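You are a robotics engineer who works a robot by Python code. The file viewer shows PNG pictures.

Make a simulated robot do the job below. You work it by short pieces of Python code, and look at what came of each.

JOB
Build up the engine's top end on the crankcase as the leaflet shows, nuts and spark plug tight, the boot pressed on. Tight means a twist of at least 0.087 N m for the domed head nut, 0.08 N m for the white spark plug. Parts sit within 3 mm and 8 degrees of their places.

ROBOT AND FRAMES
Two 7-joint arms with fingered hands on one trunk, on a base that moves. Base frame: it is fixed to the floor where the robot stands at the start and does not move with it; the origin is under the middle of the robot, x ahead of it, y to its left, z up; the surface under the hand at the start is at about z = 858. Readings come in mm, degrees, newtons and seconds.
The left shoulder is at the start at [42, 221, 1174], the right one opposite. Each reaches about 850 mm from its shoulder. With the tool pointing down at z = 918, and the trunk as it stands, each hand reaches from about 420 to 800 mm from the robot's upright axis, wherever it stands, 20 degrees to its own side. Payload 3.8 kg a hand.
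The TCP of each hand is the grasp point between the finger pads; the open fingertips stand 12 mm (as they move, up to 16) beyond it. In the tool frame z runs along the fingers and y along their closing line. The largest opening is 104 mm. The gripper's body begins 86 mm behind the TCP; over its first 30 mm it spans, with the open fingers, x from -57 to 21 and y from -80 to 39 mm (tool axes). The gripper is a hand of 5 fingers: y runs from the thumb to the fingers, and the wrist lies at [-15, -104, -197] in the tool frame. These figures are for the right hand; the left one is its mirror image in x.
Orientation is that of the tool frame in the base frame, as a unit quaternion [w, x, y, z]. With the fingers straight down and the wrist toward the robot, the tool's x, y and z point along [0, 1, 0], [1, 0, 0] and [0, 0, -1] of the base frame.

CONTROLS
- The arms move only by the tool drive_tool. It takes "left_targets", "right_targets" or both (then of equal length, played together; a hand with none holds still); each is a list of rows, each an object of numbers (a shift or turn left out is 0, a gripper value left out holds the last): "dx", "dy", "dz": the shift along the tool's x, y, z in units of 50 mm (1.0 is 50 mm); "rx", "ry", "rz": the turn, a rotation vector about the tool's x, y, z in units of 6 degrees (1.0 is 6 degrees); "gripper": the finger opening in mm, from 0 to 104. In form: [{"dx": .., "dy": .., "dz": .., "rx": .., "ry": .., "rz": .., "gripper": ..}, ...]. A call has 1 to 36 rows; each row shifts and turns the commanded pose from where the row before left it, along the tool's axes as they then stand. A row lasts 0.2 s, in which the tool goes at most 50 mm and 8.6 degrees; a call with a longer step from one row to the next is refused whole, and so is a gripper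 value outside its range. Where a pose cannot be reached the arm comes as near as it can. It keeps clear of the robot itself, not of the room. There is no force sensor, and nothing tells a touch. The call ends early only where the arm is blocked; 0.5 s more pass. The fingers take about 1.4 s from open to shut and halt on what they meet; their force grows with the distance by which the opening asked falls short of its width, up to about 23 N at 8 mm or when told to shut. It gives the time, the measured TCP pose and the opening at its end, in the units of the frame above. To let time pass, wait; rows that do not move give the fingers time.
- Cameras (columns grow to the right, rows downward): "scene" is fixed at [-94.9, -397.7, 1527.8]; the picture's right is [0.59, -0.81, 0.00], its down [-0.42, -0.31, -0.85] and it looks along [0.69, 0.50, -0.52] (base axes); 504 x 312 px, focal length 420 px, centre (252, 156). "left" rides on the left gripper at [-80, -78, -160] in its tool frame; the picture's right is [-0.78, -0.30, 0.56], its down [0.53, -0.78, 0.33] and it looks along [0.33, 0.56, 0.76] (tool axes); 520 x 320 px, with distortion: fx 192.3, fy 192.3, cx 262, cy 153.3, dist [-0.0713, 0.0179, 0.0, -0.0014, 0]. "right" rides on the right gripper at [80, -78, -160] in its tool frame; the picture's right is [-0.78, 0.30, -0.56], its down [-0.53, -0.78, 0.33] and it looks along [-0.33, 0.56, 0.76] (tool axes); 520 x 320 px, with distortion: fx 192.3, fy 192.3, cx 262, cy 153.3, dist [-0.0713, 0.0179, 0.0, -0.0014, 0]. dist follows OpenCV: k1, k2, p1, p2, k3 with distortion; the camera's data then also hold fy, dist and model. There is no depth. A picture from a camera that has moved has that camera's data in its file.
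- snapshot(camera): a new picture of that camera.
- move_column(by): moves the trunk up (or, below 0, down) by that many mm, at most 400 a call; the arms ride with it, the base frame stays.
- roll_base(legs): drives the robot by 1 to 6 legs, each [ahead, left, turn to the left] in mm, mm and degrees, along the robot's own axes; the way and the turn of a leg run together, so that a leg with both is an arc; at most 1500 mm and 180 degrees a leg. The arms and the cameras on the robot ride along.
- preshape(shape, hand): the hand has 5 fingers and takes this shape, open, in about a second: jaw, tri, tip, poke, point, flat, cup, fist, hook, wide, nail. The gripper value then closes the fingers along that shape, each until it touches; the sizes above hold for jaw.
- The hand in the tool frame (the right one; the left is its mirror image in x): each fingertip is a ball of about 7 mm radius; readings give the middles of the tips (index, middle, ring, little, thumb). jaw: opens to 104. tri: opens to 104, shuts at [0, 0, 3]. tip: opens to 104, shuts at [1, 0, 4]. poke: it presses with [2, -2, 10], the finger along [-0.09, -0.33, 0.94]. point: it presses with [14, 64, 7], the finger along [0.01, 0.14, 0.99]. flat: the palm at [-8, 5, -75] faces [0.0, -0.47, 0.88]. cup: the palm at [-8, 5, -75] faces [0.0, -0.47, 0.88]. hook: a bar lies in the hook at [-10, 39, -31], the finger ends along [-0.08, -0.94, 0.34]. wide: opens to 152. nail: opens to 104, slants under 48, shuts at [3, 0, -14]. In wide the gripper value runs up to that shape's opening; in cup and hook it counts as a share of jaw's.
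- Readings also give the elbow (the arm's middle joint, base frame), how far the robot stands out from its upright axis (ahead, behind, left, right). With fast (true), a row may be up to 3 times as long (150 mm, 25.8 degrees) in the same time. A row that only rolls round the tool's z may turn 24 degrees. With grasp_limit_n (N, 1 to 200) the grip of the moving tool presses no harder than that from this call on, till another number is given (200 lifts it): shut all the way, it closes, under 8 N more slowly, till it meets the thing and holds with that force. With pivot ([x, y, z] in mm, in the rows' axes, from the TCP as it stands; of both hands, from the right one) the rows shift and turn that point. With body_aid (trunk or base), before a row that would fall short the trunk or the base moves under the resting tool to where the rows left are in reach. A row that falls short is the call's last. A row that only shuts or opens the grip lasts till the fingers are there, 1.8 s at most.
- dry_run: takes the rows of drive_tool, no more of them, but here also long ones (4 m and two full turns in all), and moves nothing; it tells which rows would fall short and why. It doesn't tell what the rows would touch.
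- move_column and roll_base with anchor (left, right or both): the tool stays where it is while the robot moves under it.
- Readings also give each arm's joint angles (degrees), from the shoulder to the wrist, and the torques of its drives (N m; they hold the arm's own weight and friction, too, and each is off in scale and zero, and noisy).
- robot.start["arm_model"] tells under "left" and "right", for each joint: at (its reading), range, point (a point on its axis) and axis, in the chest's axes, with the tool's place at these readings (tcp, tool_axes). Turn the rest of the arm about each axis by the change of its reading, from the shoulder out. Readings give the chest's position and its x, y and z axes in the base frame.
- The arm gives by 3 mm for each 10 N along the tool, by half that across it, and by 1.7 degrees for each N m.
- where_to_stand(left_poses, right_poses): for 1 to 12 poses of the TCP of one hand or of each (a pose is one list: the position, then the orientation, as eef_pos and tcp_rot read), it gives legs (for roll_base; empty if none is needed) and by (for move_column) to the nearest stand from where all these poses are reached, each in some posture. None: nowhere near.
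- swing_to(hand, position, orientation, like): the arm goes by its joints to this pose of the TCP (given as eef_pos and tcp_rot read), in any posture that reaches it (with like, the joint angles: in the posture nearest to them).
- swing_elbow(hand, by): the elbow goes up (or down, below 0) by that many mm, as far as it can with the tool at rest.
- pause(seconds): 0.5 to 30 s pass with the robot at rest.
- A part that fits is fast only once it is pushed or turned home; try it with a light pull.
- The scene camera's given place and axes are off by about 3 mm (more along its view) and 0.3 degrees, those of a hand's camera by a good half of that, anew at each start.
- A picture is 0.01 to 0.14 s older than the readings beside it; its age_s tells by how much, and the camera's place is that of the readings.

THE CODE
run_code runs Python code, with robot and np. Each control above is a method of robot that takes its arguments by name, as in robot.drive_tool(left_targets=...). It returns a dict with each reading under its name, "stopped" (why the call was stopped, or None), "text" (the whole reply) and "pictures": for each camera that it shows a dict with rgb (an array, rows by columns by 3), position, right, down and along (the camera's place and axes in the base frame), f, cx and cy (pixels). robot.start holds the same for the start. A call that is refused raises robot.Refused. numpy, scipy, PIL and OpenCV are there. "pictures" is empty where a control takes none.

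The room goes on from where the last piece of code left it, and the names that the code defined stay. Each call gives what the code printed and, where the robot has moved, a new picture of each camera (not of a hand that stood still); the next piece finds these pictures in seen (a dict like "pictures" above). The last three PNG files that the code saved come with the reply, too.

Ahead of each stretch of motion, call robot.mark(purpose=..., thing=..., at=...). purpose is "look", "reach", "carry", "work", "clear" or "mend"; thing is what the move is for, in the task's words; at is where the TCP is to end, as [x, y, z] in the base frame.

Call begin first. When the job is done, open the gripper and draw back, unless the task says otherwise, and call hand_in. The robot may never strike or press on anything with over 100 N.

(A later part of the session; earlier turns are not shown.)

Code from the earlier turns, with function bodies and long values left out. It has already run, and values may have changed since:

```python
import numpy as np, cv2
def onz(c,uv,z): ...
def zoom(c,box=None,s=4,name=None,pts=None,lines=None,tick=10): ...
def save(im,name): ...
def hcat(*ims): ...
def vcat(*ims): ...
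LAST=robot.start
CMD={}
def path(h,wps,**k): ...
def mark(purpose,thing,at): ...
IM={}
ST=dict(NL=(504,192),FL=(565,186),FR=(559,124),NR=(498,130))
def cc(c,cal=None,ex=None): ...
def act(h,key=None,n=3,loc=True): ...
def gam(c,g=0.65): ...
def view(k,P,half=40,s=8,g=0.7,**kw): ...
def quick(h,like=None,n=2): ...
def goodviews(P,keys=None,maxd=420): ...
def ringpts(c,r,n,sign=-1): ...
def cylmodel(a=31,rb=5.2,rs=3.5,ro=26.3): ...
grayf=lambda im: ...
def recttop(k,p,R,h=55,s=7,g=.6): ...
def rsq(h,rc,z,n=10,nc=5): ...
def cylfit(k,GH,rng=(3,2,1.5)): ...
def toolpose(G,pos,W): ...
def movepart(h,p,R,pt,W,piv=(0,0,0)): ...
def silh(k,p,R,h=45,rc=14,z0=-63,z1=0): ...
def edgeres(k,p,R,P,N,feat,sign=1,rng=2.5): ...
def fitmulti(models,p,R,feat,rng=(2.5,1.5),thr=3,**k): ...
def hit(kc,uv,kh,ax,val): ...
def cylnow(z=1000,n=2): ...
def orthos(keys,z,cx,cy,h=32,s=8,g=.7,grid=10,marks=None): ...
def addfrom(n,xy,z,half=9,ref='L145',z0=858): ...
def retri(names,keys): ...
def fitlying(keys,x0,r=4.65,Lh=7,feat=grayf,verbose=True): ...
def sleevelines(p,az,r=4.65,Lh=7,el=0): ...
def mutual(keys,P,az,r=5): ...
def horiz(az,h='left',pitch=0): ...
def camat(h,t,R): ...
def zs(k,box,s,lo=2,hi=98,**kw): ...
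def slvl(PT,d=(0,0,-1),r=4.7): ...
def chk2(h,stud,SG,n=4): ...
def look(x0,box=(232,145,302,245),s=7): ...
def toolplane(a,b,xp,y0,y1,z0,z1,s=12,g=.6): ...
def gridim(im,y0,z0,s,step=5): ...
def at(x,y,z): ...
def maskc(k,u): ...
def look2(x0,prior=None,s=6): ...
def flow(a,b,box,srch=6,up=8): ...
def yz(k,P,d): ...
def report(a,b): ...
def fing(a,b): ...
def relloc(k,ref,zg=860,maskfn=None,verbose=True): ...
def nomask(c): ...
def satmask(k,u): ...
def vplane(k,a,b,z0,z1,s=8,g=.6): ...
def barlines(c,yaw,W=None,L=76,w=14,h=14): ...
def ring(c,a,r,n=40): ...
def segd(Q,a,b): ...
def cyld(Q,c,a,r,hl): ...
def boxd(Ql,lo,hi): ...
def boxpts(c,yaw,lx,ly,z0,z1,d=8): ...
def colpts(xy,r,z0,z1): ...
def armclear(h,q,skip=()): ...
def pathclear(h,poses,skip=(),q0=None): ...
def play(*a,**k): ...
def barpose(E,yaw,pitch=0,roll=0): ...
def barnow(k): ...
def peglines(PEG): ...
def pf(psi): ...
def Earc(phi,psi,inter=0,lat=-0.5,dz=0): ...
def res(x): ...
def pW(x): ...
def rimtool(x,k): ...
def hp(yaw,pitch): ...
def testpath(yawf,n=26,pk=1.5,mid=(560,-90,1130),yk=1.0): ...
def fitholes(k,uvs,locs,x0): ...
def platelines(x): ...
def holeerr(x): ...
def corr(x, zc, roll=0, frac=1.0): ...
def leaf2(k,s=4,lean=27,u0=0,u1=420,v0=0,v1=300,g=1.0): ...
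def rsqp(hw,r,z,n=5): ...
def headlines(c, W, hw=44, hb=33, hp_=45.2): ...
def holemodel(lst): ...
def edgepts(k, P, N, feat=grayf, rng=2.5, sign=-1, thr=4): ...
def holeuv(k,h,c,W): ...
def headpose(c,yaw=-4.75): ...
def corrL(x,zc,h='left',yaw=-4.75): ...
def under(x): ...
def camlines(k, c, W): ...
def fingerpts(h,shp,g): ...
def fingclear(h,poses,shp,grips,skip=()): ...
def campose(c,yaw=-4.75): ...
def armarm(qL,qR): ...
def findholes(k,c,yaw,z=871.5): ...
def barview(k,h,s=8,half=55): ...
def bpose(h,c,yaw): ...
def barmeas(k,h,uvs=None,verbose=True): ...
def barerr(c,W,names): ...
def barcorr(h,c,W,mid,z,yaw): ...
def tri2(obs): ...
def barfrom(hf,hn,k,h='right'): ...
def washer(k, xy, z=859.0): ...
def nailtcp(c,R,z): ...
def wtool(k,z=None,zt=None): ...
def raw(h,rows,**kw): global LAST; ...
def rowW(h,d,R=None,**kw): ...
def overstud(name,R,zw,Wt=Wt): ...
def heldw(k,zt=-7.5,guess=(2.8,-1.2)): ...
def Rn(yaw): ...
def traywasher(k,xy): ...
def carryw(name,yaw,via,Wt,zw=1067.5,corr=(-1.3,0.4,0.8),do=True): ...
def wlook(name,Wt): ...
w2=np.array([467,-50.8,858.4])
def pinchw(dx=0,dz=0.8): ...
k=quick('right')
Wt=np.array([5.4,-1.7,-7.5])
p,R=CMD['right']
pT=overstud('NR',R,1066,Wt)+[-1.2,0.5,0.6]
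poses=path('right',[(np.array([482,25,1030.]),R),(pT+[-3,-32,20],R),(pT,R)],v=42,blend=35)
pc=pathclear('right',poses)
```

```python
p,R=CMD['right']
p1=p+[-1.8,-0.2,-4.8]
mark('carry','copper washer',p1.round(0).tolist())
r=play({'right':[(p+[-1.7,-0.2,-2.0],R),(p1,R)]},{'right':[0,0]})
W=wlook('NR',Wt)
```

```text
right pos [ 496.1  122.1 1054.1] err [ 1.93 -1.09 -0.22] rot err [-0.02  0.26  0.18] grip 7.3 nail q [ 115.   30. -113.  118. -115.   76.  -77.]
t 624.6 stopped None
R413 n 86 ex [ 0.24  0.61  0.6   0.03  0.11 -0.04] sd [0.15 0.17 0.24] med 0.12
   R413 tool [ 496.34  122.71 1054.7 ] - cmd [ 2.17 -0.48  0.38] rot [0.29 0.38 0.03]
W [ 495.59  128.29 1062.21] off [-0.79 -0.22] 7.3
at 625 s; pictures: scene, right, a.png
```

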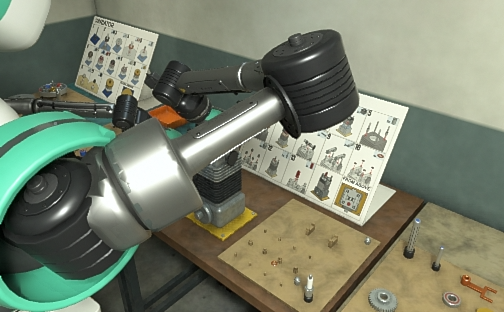

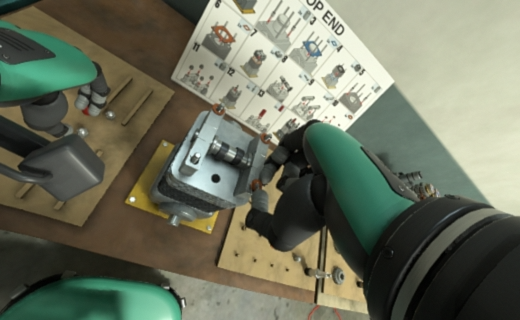

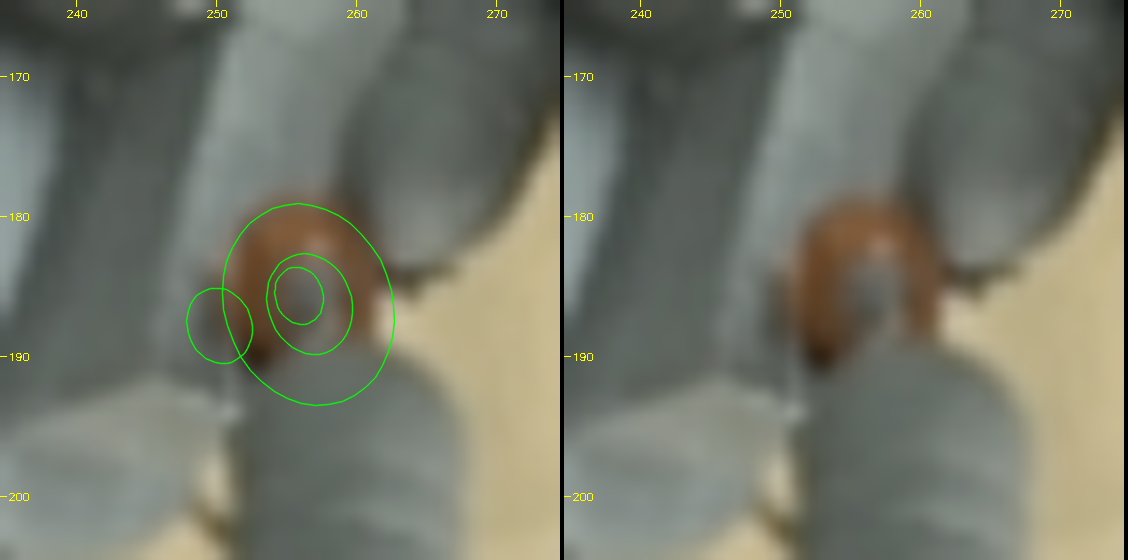

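```python
p,R=CMD['right']
mark('carry','copper washer',(p+[0,0,-7.5]).round(0).tolist())
r=play({'right':[(p+[0.1,0,-dz],R) for dz in (2,4.5,7.5)]},{'right':[0]*3})
W=wlook('NR',Wt)
```

```text
right pos [ 497.3  122.2 1046.9] err [ 3.03 -0.99  0.08] rot err [-0.    0.42  0.18] grip 7.3 nail q [ 115.   29. -114.  118. -116.   76.  -76.]
t 625.5 stopped None
R414 n 84 ex [-0.45  0.56 -0.21  0.08  0.15 -0.04] sd [0.14 0.17 0.23] med 0.13
   R414 tool [ 496.85  122.76 1046.69] - cmd [ 2.58 -0.43 -0.12] rot [0.27 0.45 0.04]
W [ 496.11  128.34 1054.21] off [-0.27 -0.17] 7.3
at 626 s; pictures: scene, right, a.png
```

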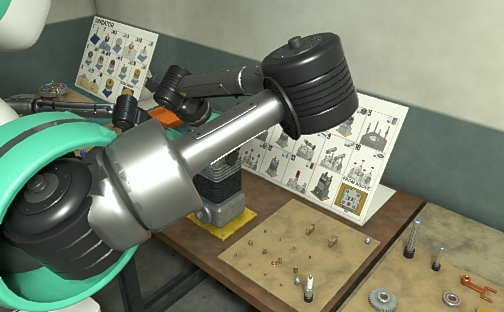

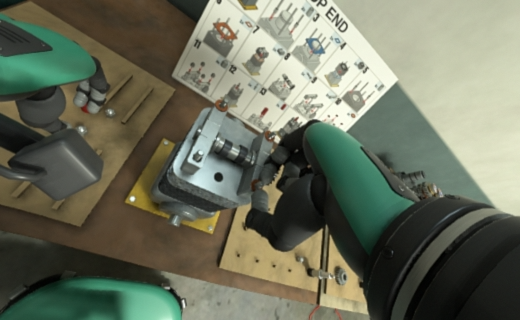

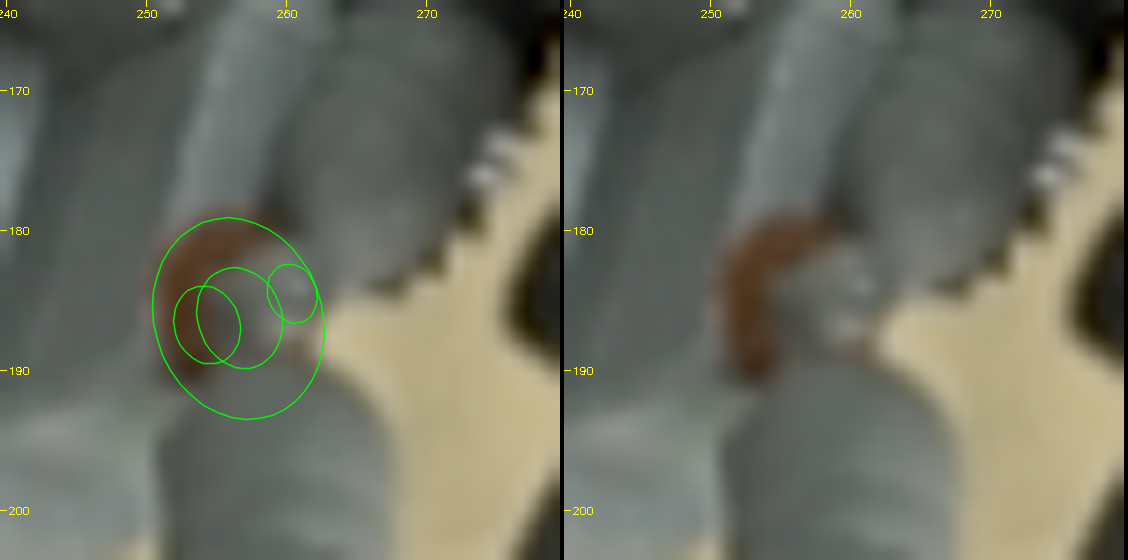

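```python
p,R=CMD['right']
mark('clear','copper washer',(p+[0,0,22]).round(0).tolist())
r=raw('right',[dict(gripper=20),dict(),dict(dz=-8/50),dict(dz=-14/50)],grasp_limit_n=8)
k=act('right')
save(view(k,np.array([*ST['NR'],1055]),half=25,s=10),'a.png')
p,R=CMD['right']
for yaw in (42,48):
    R2=Rn(yaw)
    pT=w2-R2@np.array([2.2,-0.6,-7.5]); pT[2]=862
    poses=path('right',[(p+[-10,-70,5],None),(np.array([474,-25,1020.]),None),(pT+[0,0,60],R2),(pT,R2)],v=36,w=7,blend=45)
    print(yaw,len(poses),pathclear('right',poses),pT)
    d=play({'right':poses},{'right':[20]*len(poses)},dry=True); print(d['text'][:600] if d else d)
```

```text
R415 n 86 ex [-0.35 -0.75  0.44 -0.03  0.09 -0.09] sd [0.16 0.17 0.24] med 0.10
   R415 tool [ 496.45  122.55 1069.04] - cmd [ 2.37 -0.67  0.22] rot [ 0.3   0.38 -0.  ]
42 15 ((23.8, 'body', 'plug', 14, 0.0), array([ 105.,   63., -140.,  112., -121.,   15., -155.])) [468.97 -51.99 862.  ]
every row is in reach
right fingertips at the last pose, as now bent (base frame): [[480.0, -39.0, 875.0], [472.0, -62.0, 909.0], [480.0, -76.0, 917.0], [488.0, -86.0, 924.0], [454.0, -63.0, 877.0]]
None
48 16 ((28.2, 'body', 'plug', 15, 0.0), array([ 108.,   60., -145.,  111., -107.,   12., -170.])) [469.08 -51.78 862.  ]
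right hand would fall short: row 14 (row 14: joint 3, 7 at its end (1 is at the shoulder); short by 9.0 mm and 2.0 degrees; another posture of the arm reaches the last pose; with body_aid the robot looks for a place from which the rows are in reach)
right fingertips at the last pose, as now bent (base frame): [[479.0, -38.0, 875.0], [473.0, -62.0, 909.0], [483.0, -75.0, 917.0], [491.0, -83.0, 924.0], [455.0, -64.0, 877.0]]
None
at 628 s; pictures: scene, right, a.png
```

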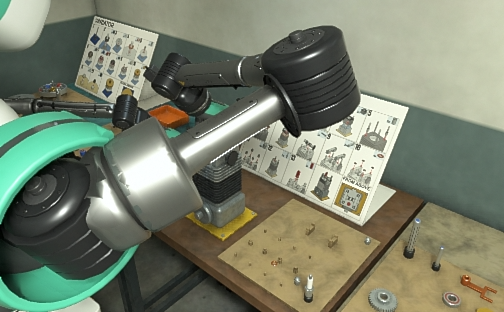

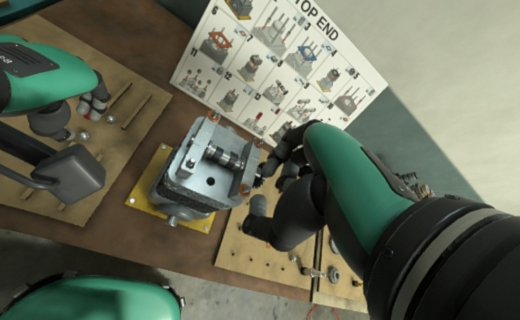

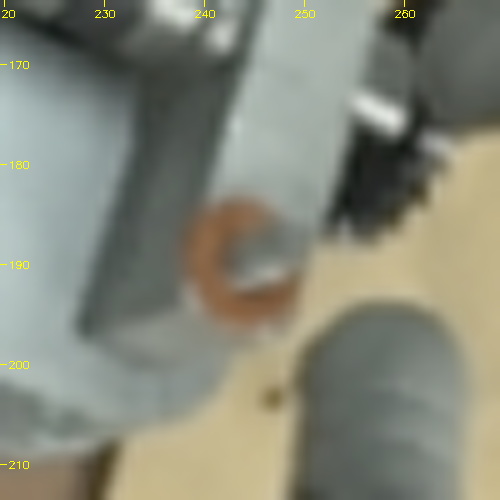

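```python
R2=Rn(42)
pT=w2-R2@np.array([2.2,-0.6,-7.5]); pT[2]=862
poses=path('right',[(p+[-10,-70,5],None),(np.array([474,-25,1020.]),None),(pT+[0,0,60],R2),(pT,R2)],v=36,w=7,blend=45)
d=play({'right':poses+[(pT-[0,0,13],R2)]},{'right':[20]*(len(poses)+1)},dry=True)
mark('reach','copper washer',pT.round(0).tolist())
r=play({'right':poses},{'right':[20]*len(poses)})
k=quick('right')
W=traywasher(k,w2[:2])
save(zoom(gam(k,0.8),(210,130,320,230),s=8),'a.png')
```

```text
every row is in reach
right fingertips at the last pose, as now bent (base frame): [[480.0, -39.0, 862.0], [472.0, -62.0, 896.0], [480.0, -76.0, 904.0], [488.0, -86.0, 911.0], [454.0, -63.0, 864.0]]
right pos [469.  -52.4 862.1] err [ 0.03 -0.41  0.1 ] rot err [-0.12  0.28 -0.16] grip 19.8 nail q [  94.   67. -128.  112. -116.   20. -163.]
t 631.0 stopped None
washer (array([467.43, -49.98, 859.  ]), np.float64(7.11), 24, 0.12) tool [2.84 0.43 3.71]
at 631 s; pictures: scene, right, a.png
```

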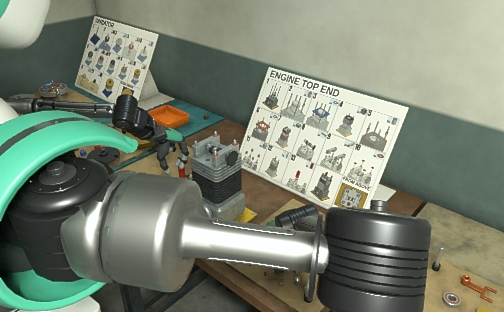

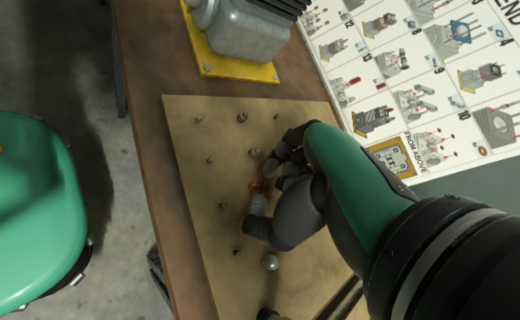

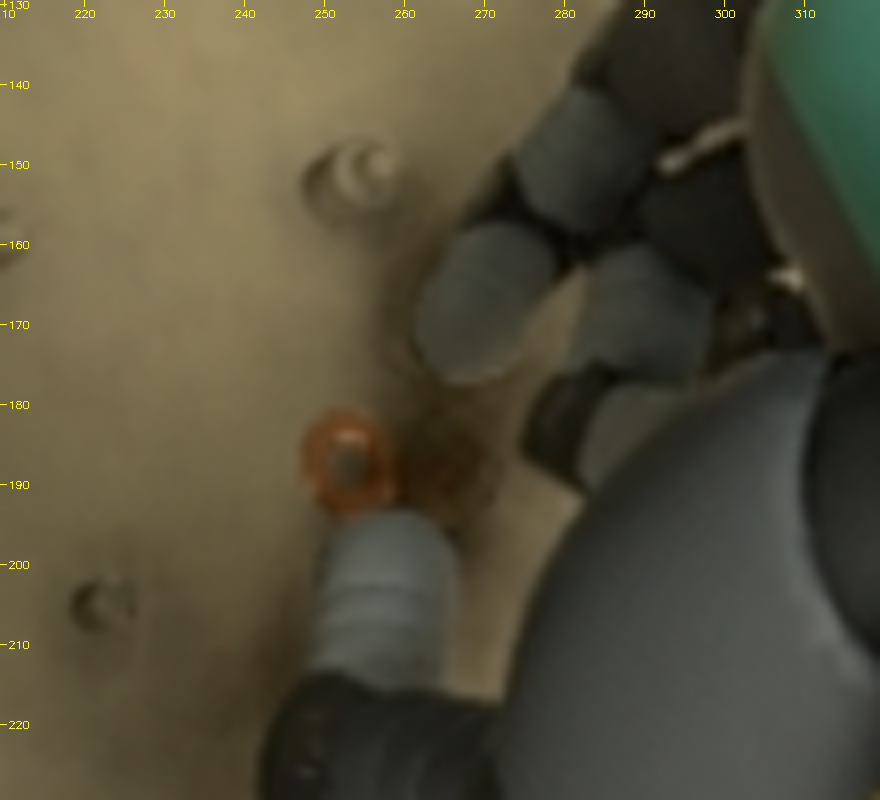

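```python
p,R=CMD['right']
p1=p+R@np.array([0.5,0.8,0]); p1[2]=850.2
mark('reach','copper washer',p1.round(0).tolist())
r=play({'right':[(np.array([p1[0],p1[1],856.]),R),(p1+[0,0,1.5],R),(p1,R)]},{'right':[20]*3})
k=quick('right'); W=traywasher(k,W[:2]); print(LAST['right_fingertips'],LAST['right_joint torques'])
save(zoom(gam(k,0.7),(210,130,320,230),s=8),'a.png')
```

```text
right pos [469.9 -52.7 852.3] err [ 0.67 -1.62  2.1 ] rot err [-0.07  0.13 -0.16] grip 19.9 nail q [  92.   66. -127.  111. -119.   19. -161.]
t 631.9 stopped None
washer (array([468.07, -51.21, 859.  ]), np.float64(7.18), 24, 0.13) tool [ 2.33 -0.33 -6.1 ]
[[2.7, 16.9, -14.1], [-8.7, -4.1, -46.9], [-24.7, -6.6, -54.4], [-37.6, -8.4, -62.4], [3.6, -18.1, -14.4]] [8.96, -0.46, 7.4, 1.02, -0.25, -0.75, 0.07]
at 632 s; pictures: scene, right, a.png
```

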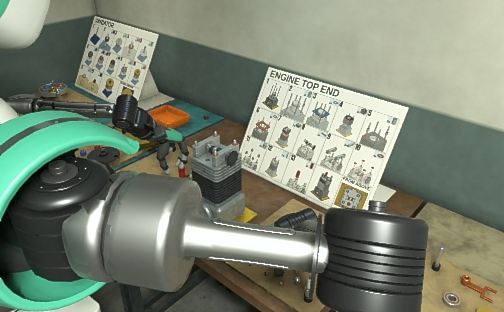

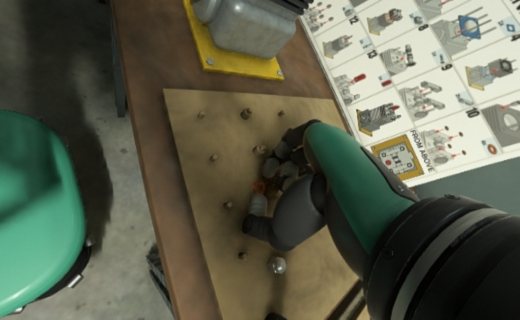

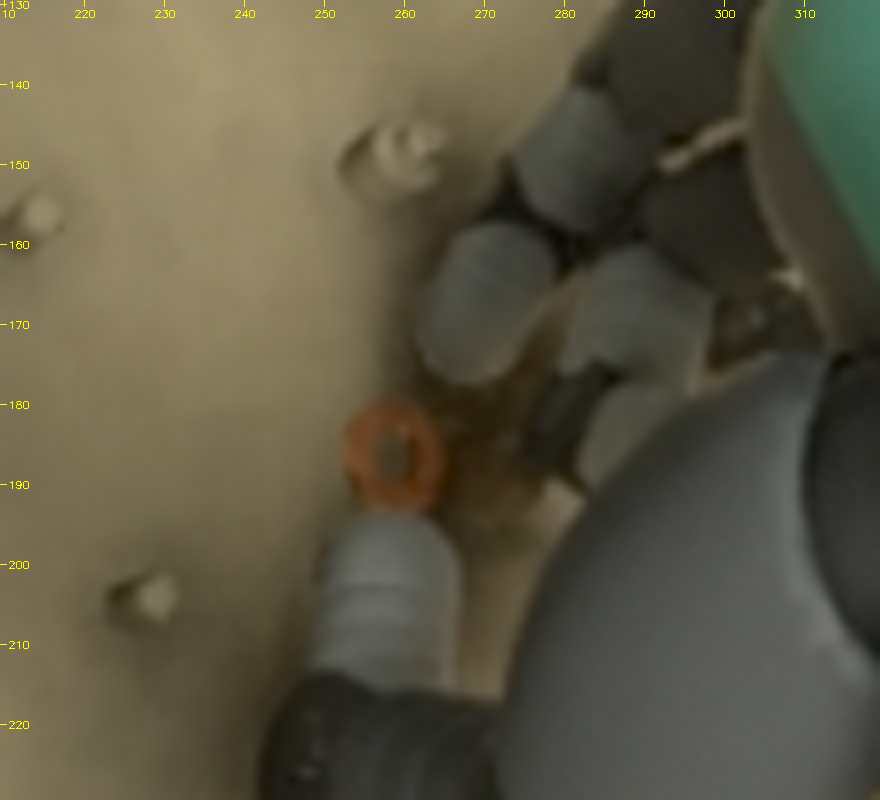

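```python
k=pinchw(0.0,1.8)
print(heldw(k))
```

```text
9.4 [[3.4, 9.7, -14.3], [-9.2, -2.9, -49.1], [-25.0, -6.4, -57.6], [-36.6, -8.4, -62.6], [3.6, -14.1, -15.2]] [8.11, -0.04, 6.41, 0.69, -0.27, -0.26, -0.05] [470.6, -51.5, 851.2]
6.9 [[2.5, 10.3, -13.5], [-8.2, -3.9, -51.1], [-25.1, -7.2, -59.4], [-35.9, -8.4, -65.2], [3.6, -14.1, -15.2]] [468.6, -52.2, 867.6]
R418
(array([464.99, -51.44, 875.11]), array([ 3.02, -2.15, -7.5 ]), (np.float64(7.1), 18, 0.17))
at 634 s; pictures: scene, right, a.png
```

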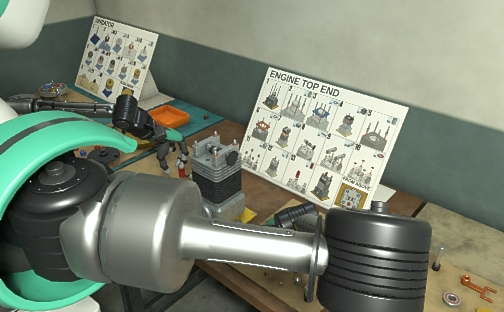

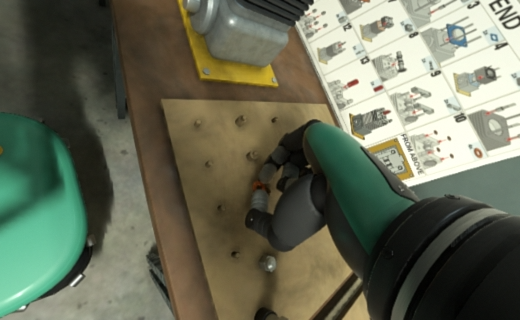

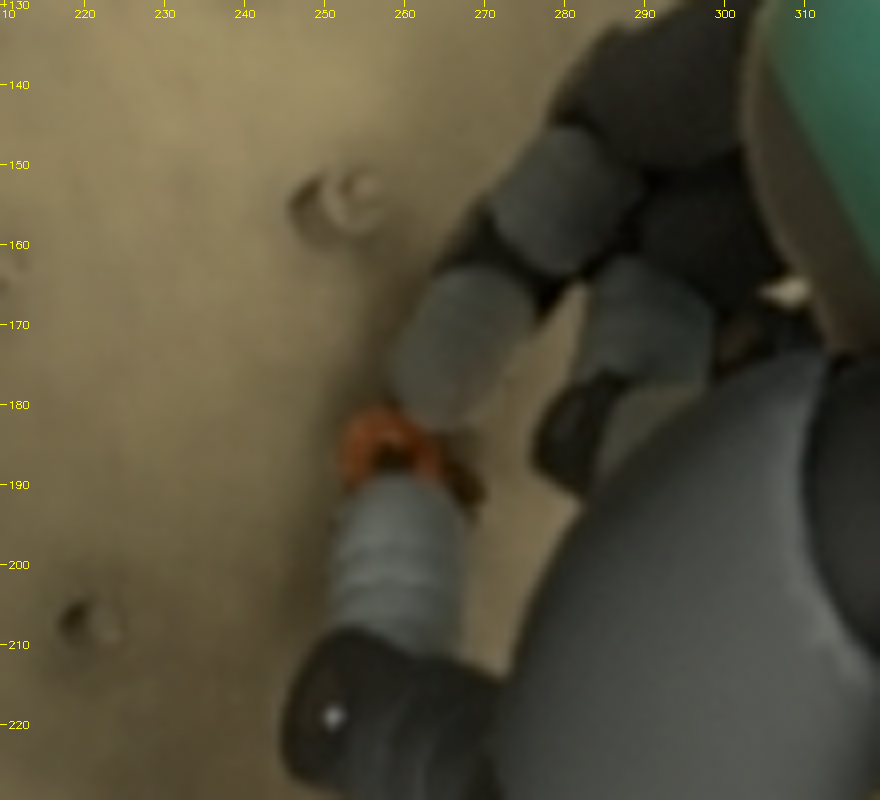

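```python
Wt=np.array([3.4,-2.0,-7.5])
p,R=CMD['right']; R2=Rn(15)
pT=overstud('NL',R2,1066.5,Wt)+[-2.2,0.3,0.3]
poses=path('right',[(p+[0,0,50],None),(np.array([480,20,1050.]),None),(pT+[-6,-60,24],R2),(pT+[-2,-18,16],R2),(pT,R2)],v=36,blend=35)
print(np.array([q[0] for q in poses]).round(0)); pc=pathclear('right',poses); aa=armarm(np.array(LAST['left_joint angles']),pc[1]); print(pc,aa)
if pc[0][0]>15 and aa>35:
    mark('carry','copper washer',pT.round(0).tolist())
    r=play({'right':poses},{'right':[0]*len(poses)})
    W=wlook('NL',Wt)
```

```text
[[ 469.  -51.  884.]
 [ 470.  -48.  918.]
 [ 472.  -34.  949.]
 [ 474.  -17.  980.]
 [ 477.   -1. 1011.]
 [ 479.   16. 1037.]
 [ 483.   40. 1055.]
 [ 487.   67. 1065.]
 [ 491.   95. 1073.]
 [ 495.  123. 1081.]
 [ 499.  154. 1078.]
 [ 501.  179. 1067.]
 [ 502.  188. 1059.]]
((40.2, 'body', 'plug', 0, 0.0), array([ 112.,   26., -110.,  112., -116.,   63.,  -99.])) 38
right pos [ 503.6  188.4 1059.2] err [ 1.29  0.19 -0.12] rot err [-0.04  0.41  0.11] grip 6.8 nail q [ 114.   26. -110.  112. -114.   62.  -99.]
t 637.2 stopped None
R419 n 58 ex [-0.16 -0.93 -0.33  0.11  0.12 -0.02] sd [0.17 0.17 0.25] med 0.14
   R419 tool [ 503.44  187.47 1058.87] - cmd [ 1.13 -0.74 -0.45] rot [ 0.13  0.64 -0.02]
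W [ 500.65  190.21 1066.39] off [-0.99 -0.45] 6.8
at 637 s; pictures: scene, right, a.png
```

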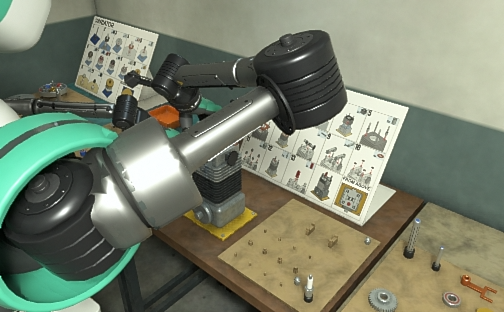

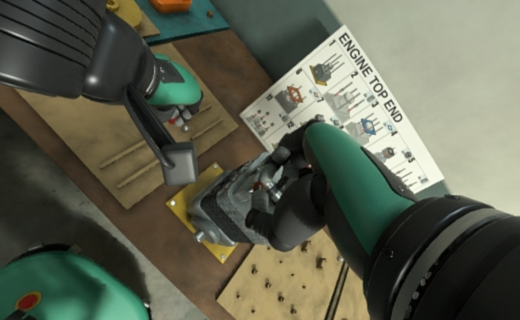

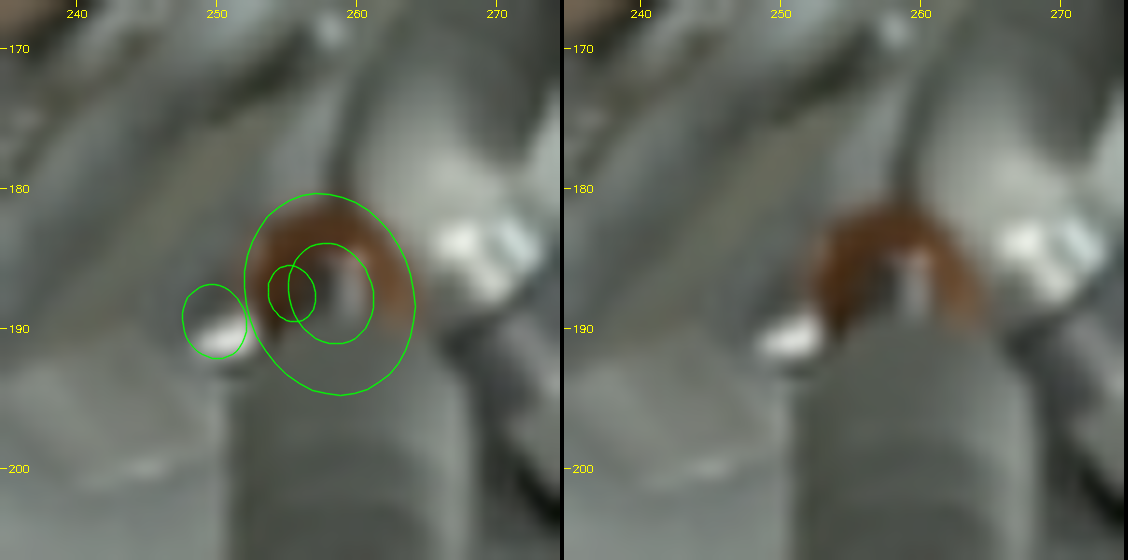

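```python
p,R=CMD['right']
p1=p+[0.8,0.6,-4.3]
mark('carry','copper washer',p1.round(0).tolist())
r=play({'right':[(p+[0.8,0.6,-2.0],R),(p1,R)]},{'right':[0,0]})
W=wlook('NL',np.array([3.1,-2.2,-7.5]))
```

```text
right pos [ 505.6  186.3 1055.3] err [ 2.49 -2.51  0.28] rot err [0.05 0.34 0.11] grip 6.8 nail q [ 113.   26. -111.  112. -115.   62.  -99.]
t 638.1 stopped None
R420 n 60 ex [-0.69  1.32 -0.86  0.05  0.17 -0.01] sd [0.17 0.17 0.26] med 0.15
   R420 tool [ 504.91  187.62 1054.44] - cmd [ 1.8  -1.19 -0.58] rot [0.22 0.59 0.06]
W [ 501.99  189.99 1061.96] off [ 0.36 -0.67] 6.8
at 638 s; pictures: scene, right, a.png
```

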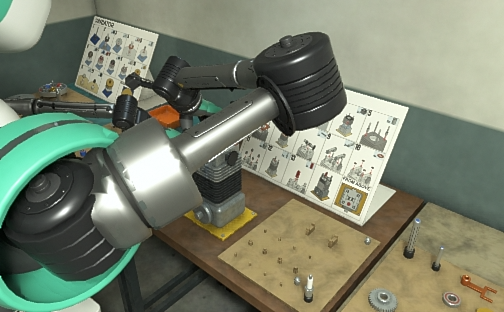

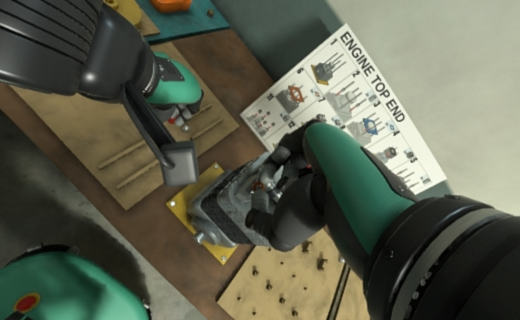

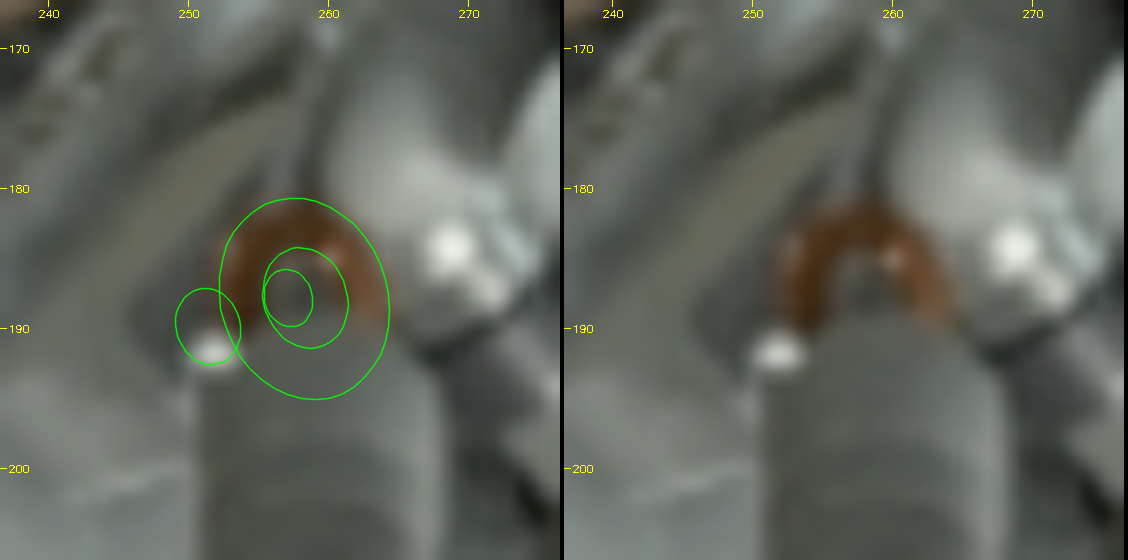

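```python
p,R=CMD['right']
mark('carry','copper washer',(p+[0,0,-7.5]).round(0).tolist())
r=play({'right':[(p+[-0.3,0.6,-dz],R) for dz in (1.5,4.5,7.5)]},{'right':[0]*3})
W=wlook('NL',np.array([3.1,-2.2,-7.5]))
```

```text
right pos [ 504.2  188.4 1047.6] err [ 1.39 -1.01  0.08] rot err [0.05 0.34 0.28] grip 6.8 nail q [ 112.   25. -111.  112. -116.   61.  -98.]
t 638.9 stopped None
R421 n 59 ex [ 0.81  0.12  0.22  0.08  0.08 -0.09] sd [0.16 0.16 0.25] med 0.11
   R421 tool [ 505.01  188.52 1047.82] - cmd [ 2.2  -0.89  0.3 ] rot [0.2  0.59 0.06]
W [ 502.1   190.9  1055.34] off [0.46 0.24] 6.8
at 639 s; pictures: scene, right, a.png
```

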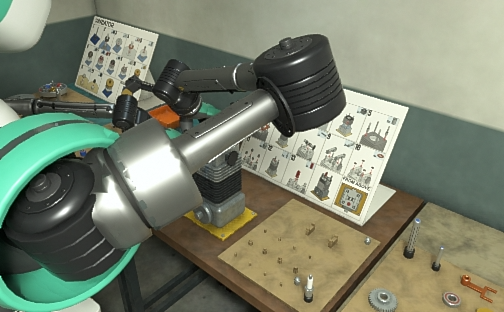

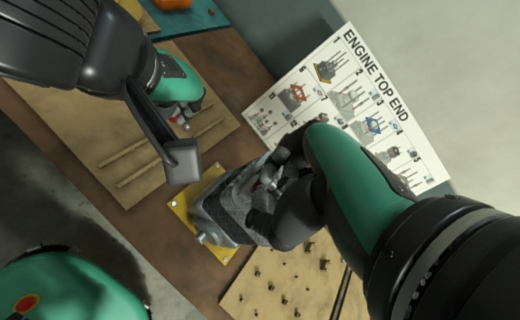

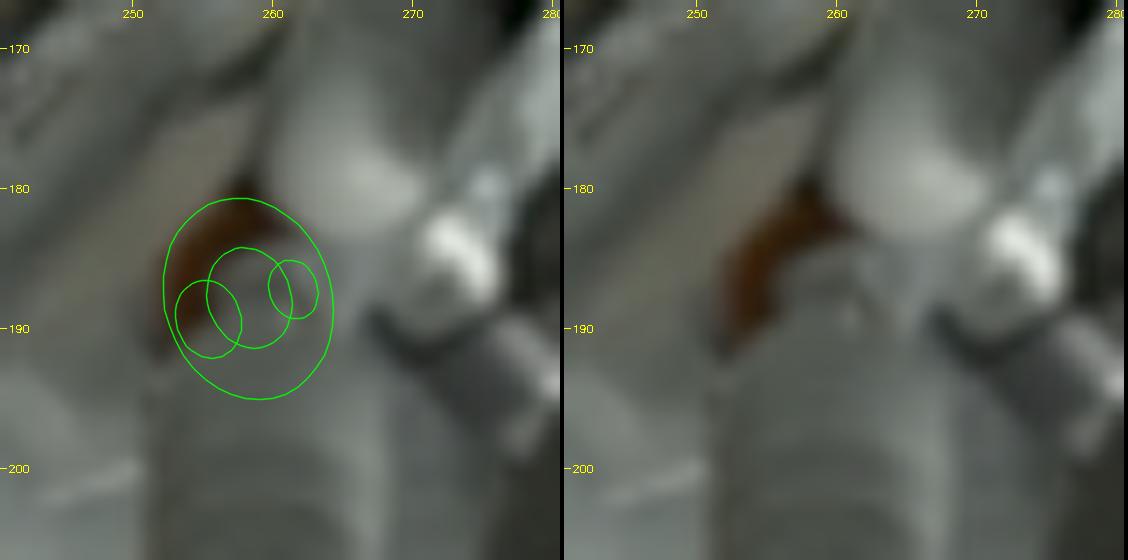

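```python
p,R=CMD['right']
mark('clear','copper washer',(p+[0,0,24]).round(0).tolist())
r=raw('right',[dict(gripper=20),dict(),dict(dz=-8/50),dict(dz=-16/50)],grasp_limit_n=8)
k=act('right')
save(view(k,np.array([*ST['NL'],1055]),half=25,s=10),'a.png')
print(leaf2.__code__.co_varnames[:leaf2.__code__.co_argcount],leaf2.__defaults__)
kl=act('left')
print(goodviews(np.array([550,333,864.])))
save(view(kl,np.array([550,333,864.]),half=25,s=14),'b.png')
```

```text
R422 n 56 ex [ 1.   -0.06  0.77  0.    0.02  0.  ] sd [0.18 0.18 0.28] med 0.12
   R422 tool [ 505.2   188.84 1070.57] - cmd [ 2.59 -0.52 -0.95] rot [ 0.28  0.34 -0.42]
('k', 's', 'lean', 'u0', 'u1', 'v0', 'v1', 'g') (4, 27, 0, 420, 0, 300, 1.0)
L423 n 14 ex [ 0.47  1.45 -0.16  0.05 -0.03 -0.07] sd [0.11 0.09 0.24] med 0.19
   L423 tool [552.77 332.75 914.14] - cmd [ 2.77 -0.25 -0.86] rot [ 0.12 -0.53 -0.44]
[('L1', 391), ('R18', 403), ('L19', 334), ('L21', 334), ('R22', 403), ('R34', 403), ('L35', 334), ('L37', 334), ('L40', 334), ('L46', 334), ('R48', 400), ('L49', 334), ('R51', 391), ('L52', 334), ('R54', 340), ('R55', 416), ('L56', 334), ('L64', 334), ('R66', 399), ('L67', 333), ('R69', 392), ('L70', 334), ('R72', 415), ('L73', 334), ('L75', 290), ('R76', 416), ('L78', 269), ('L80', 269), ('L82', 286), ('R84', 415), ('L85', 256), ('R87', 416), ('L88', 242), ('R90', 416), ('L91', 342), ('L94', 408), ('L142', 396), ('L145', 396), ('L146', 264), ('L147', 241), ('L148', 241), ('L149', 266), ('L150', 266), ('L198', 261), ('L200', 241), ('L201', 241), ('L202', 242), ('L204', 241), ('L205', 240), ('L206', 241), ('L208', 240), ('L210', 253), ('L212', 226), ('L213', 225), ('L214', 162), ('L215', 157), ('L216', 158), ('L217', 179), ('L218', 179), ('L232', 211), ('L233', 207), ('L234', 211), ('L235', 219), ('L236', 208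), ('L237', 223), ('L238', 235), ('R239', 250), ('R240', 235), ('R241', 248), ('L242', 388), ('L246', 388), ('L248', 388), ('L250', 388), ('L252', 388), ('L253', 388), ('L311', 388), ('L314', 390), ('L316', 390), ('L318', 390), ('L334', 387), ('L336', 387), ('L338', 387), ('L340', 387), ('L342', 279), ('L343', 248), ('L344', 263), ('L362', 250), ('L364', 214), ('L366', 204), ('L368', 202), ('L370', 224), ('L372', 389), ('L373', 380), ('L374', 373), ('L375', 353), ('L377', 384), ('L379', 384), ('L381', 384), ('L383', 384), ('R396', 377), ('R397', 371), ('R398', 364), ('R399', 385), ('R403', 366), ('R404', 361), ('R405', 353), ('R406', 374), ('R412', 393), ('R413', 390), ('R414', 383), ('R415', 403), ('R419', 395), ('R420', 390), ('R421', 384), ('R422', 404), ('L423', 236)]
at 641 s; pictures: scene, right, a.png, b.png
```

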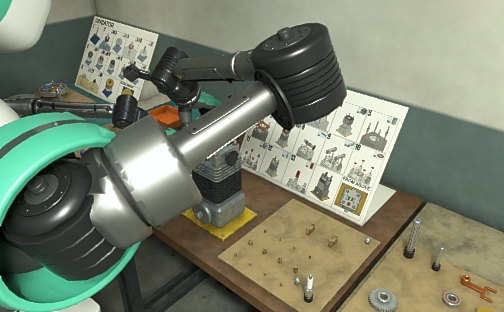

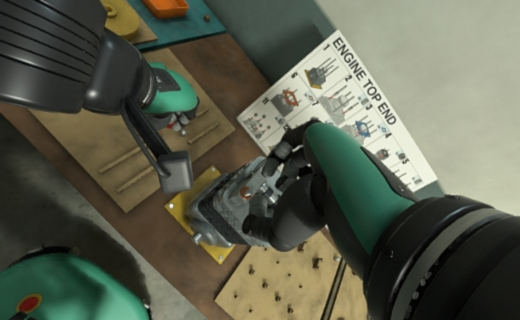

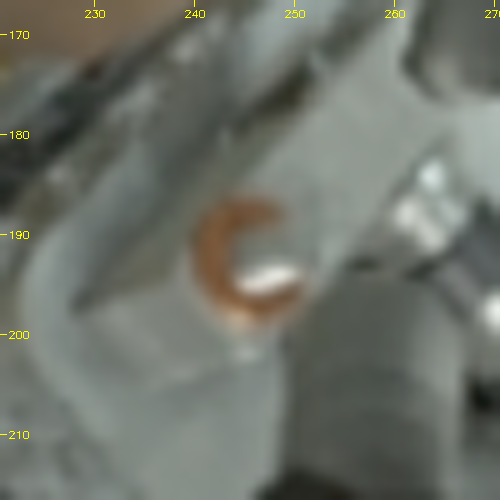

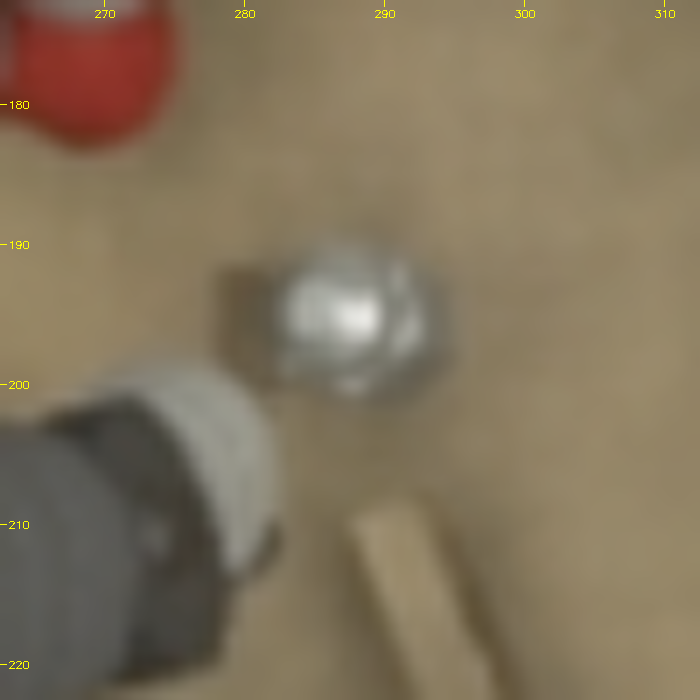

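```python
save(leaf2('R396',s=4,u0=0,u1=420,v0=0,v1=150),'a.png')
save(leaf2('R389',s=5,u0=100,u1=420,v0=0,v1=150),'b.png')
ims=[view(k,np.array([550,333,864.]),half=18,s=12) for k in ('L214','L215','L216')]
ims2=[view(k,np.array([450,-119,864.]),half=18,s=12) for k in ('R416','R417','R418')]
save(vcat(hcat(hcat(ims[0],ims[1]),ims[2]),hcat(hcat(ims2[0],ims2[1]),ims2[2])),'c.png')
```

```text
at 641 s; pictures: a.png, b.png, c.png
```

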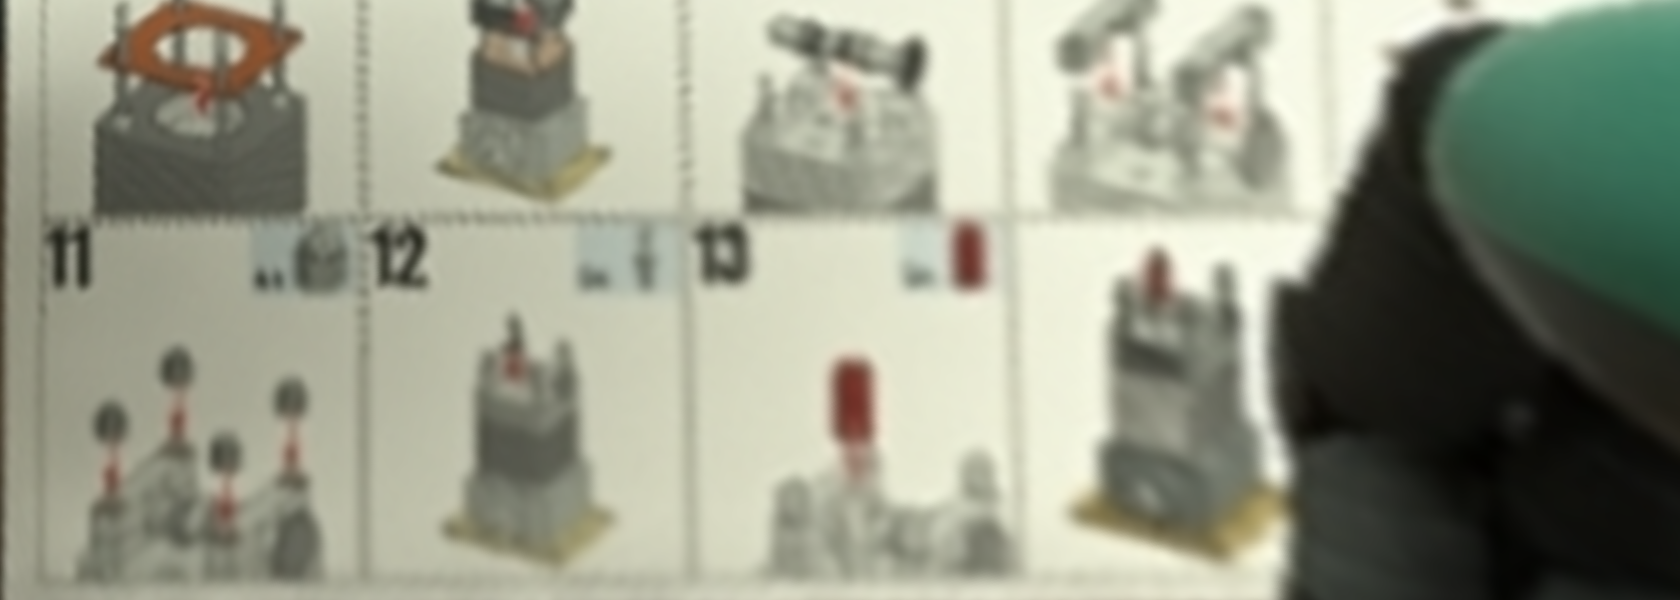

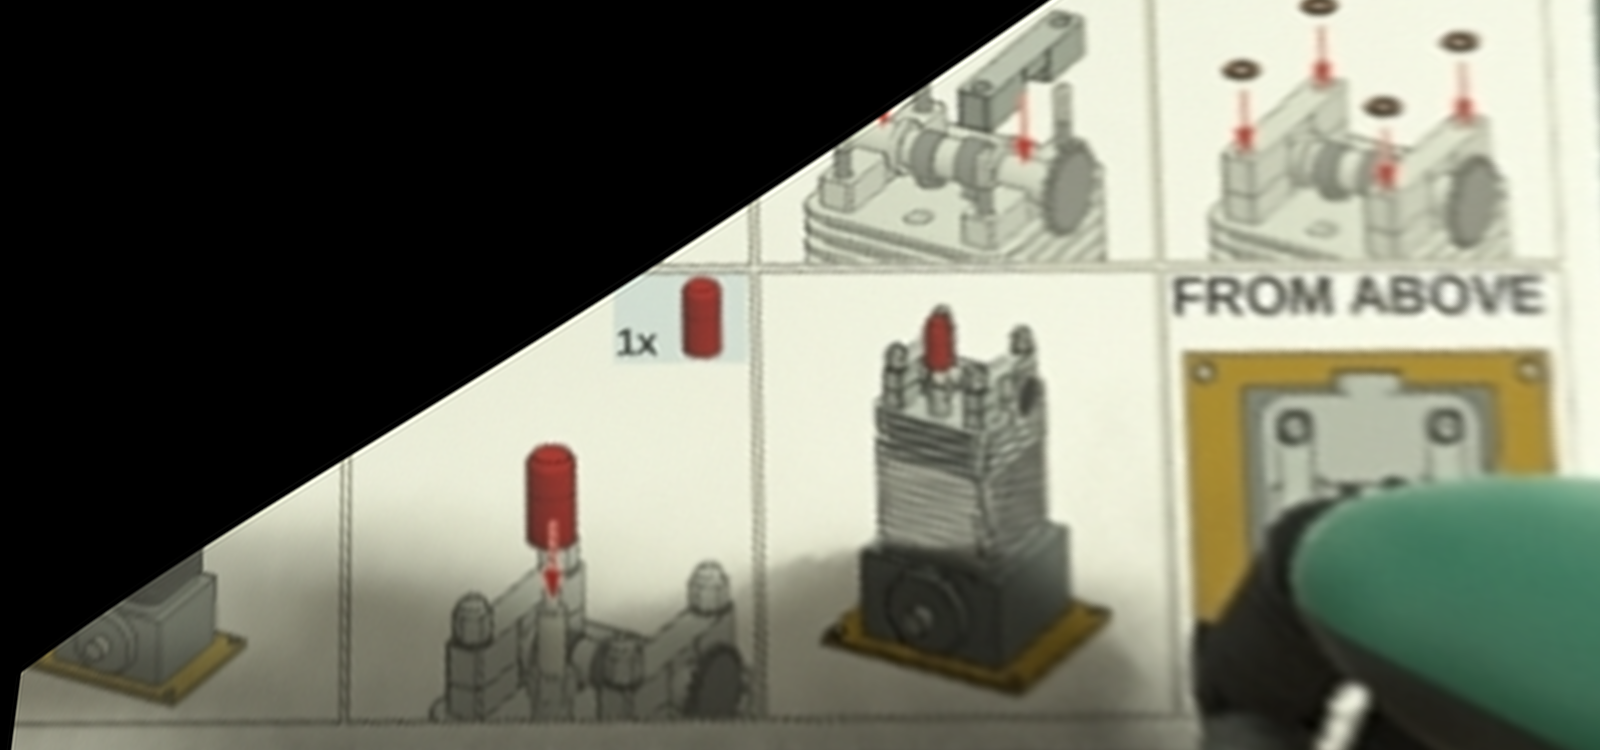

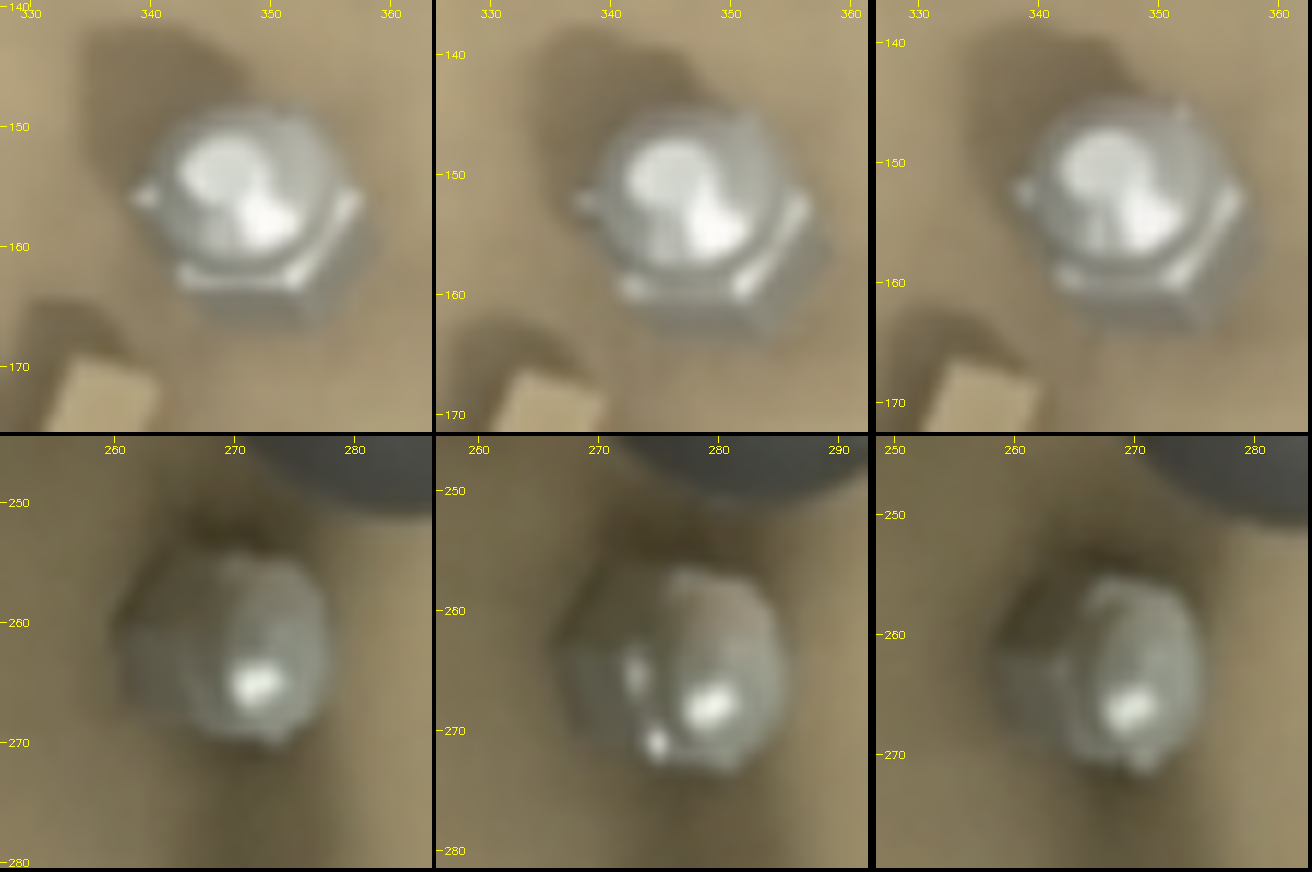

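```python
from scipy.optimize import least_squares
def nutlines(c,ph,rc=7.5,h=9.5,H=17,rd=6.2,rt=3.0,R=np.eye(3)):
    a=np.radians(ph+60*np.arange(7)); ring_=np.c_[rc*np.cos(a),rc*np.sin(a),0*a]
    L=[c+ring_@R.T,c+(ring_+[0,0,h])@R.T]
    for i in range(6): L.append(c+np.array([ring_[i],ring_[i]+[0,0,h]])@R.T)
    L.append(ring(c+R@[0,0,H],R[:,2],rt))
    return L
top=[(339.5,156),(342.7,162.7),(352,163),(357.2,156),(352,149.5)]
bot=[(345.2,166.6),(354.3,167.2),(359.2,160.3)]
c=cc('L214')
Pb=np.array([onz(c,uv,857.5) for uv in bot]); print(Pb)
for h in (8,9,10,11):
    Pt=np.array([onz(c,uv,857.5+h) for uv in top])
    f=lambda x: np.linalg.norm(Pt[:,:2]-x[:2],axis=1)-x[2]
    x=least_squares(f,[550,333,7]).x
    print(h,x,np.degrees(np.arctan2(Pt[:,1]-x[1],Pt[:,0]-x[0])).round(0),(Pt[1:4,:2]-Pb[:,:2]).round(1).tolist())
for H in (15,16,17,18): print(H,onz(c,(346,153.8),857.5+H))
```

```text
[[544.82 333.91 857.5 ]
 [545.88 327.07 857.5 ]
 [552.15 324.91 857.5 ]]
8 [551.36 331.82   6.36] [  99.  156. -138.  -76.  -14.] [[0.7, 0.5], [0.9, 0.6], [0.8, 0.5]]
9 [551.06 331.55   6.32] [  99.  156. -138.  -76.  -14.] [[0.5, 0.2], [0.6, 0.4], [0.5, 0.3]]
10 [550.77 331.28   6.27] [  99.  156. -138.  -76.  -14.] [[0.2, -0.1], [0.4, 0.1], [0.2, 0.0]]
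11 [550.48 331.01   6.23] [  99.  156. -138.  -76.  -14.] [[-0.0, -0.4], [0.1, -0.1], [-0.1, -0.2]]
15 [550.97 331.85 872.5 ]
16 [550.66 331.56 873.5 ]
17 [550.36 331.28 874.5 ]
18 [550.06 331.   875.5 ]
at 641 s; pictures: none, as the robot has not moved
```

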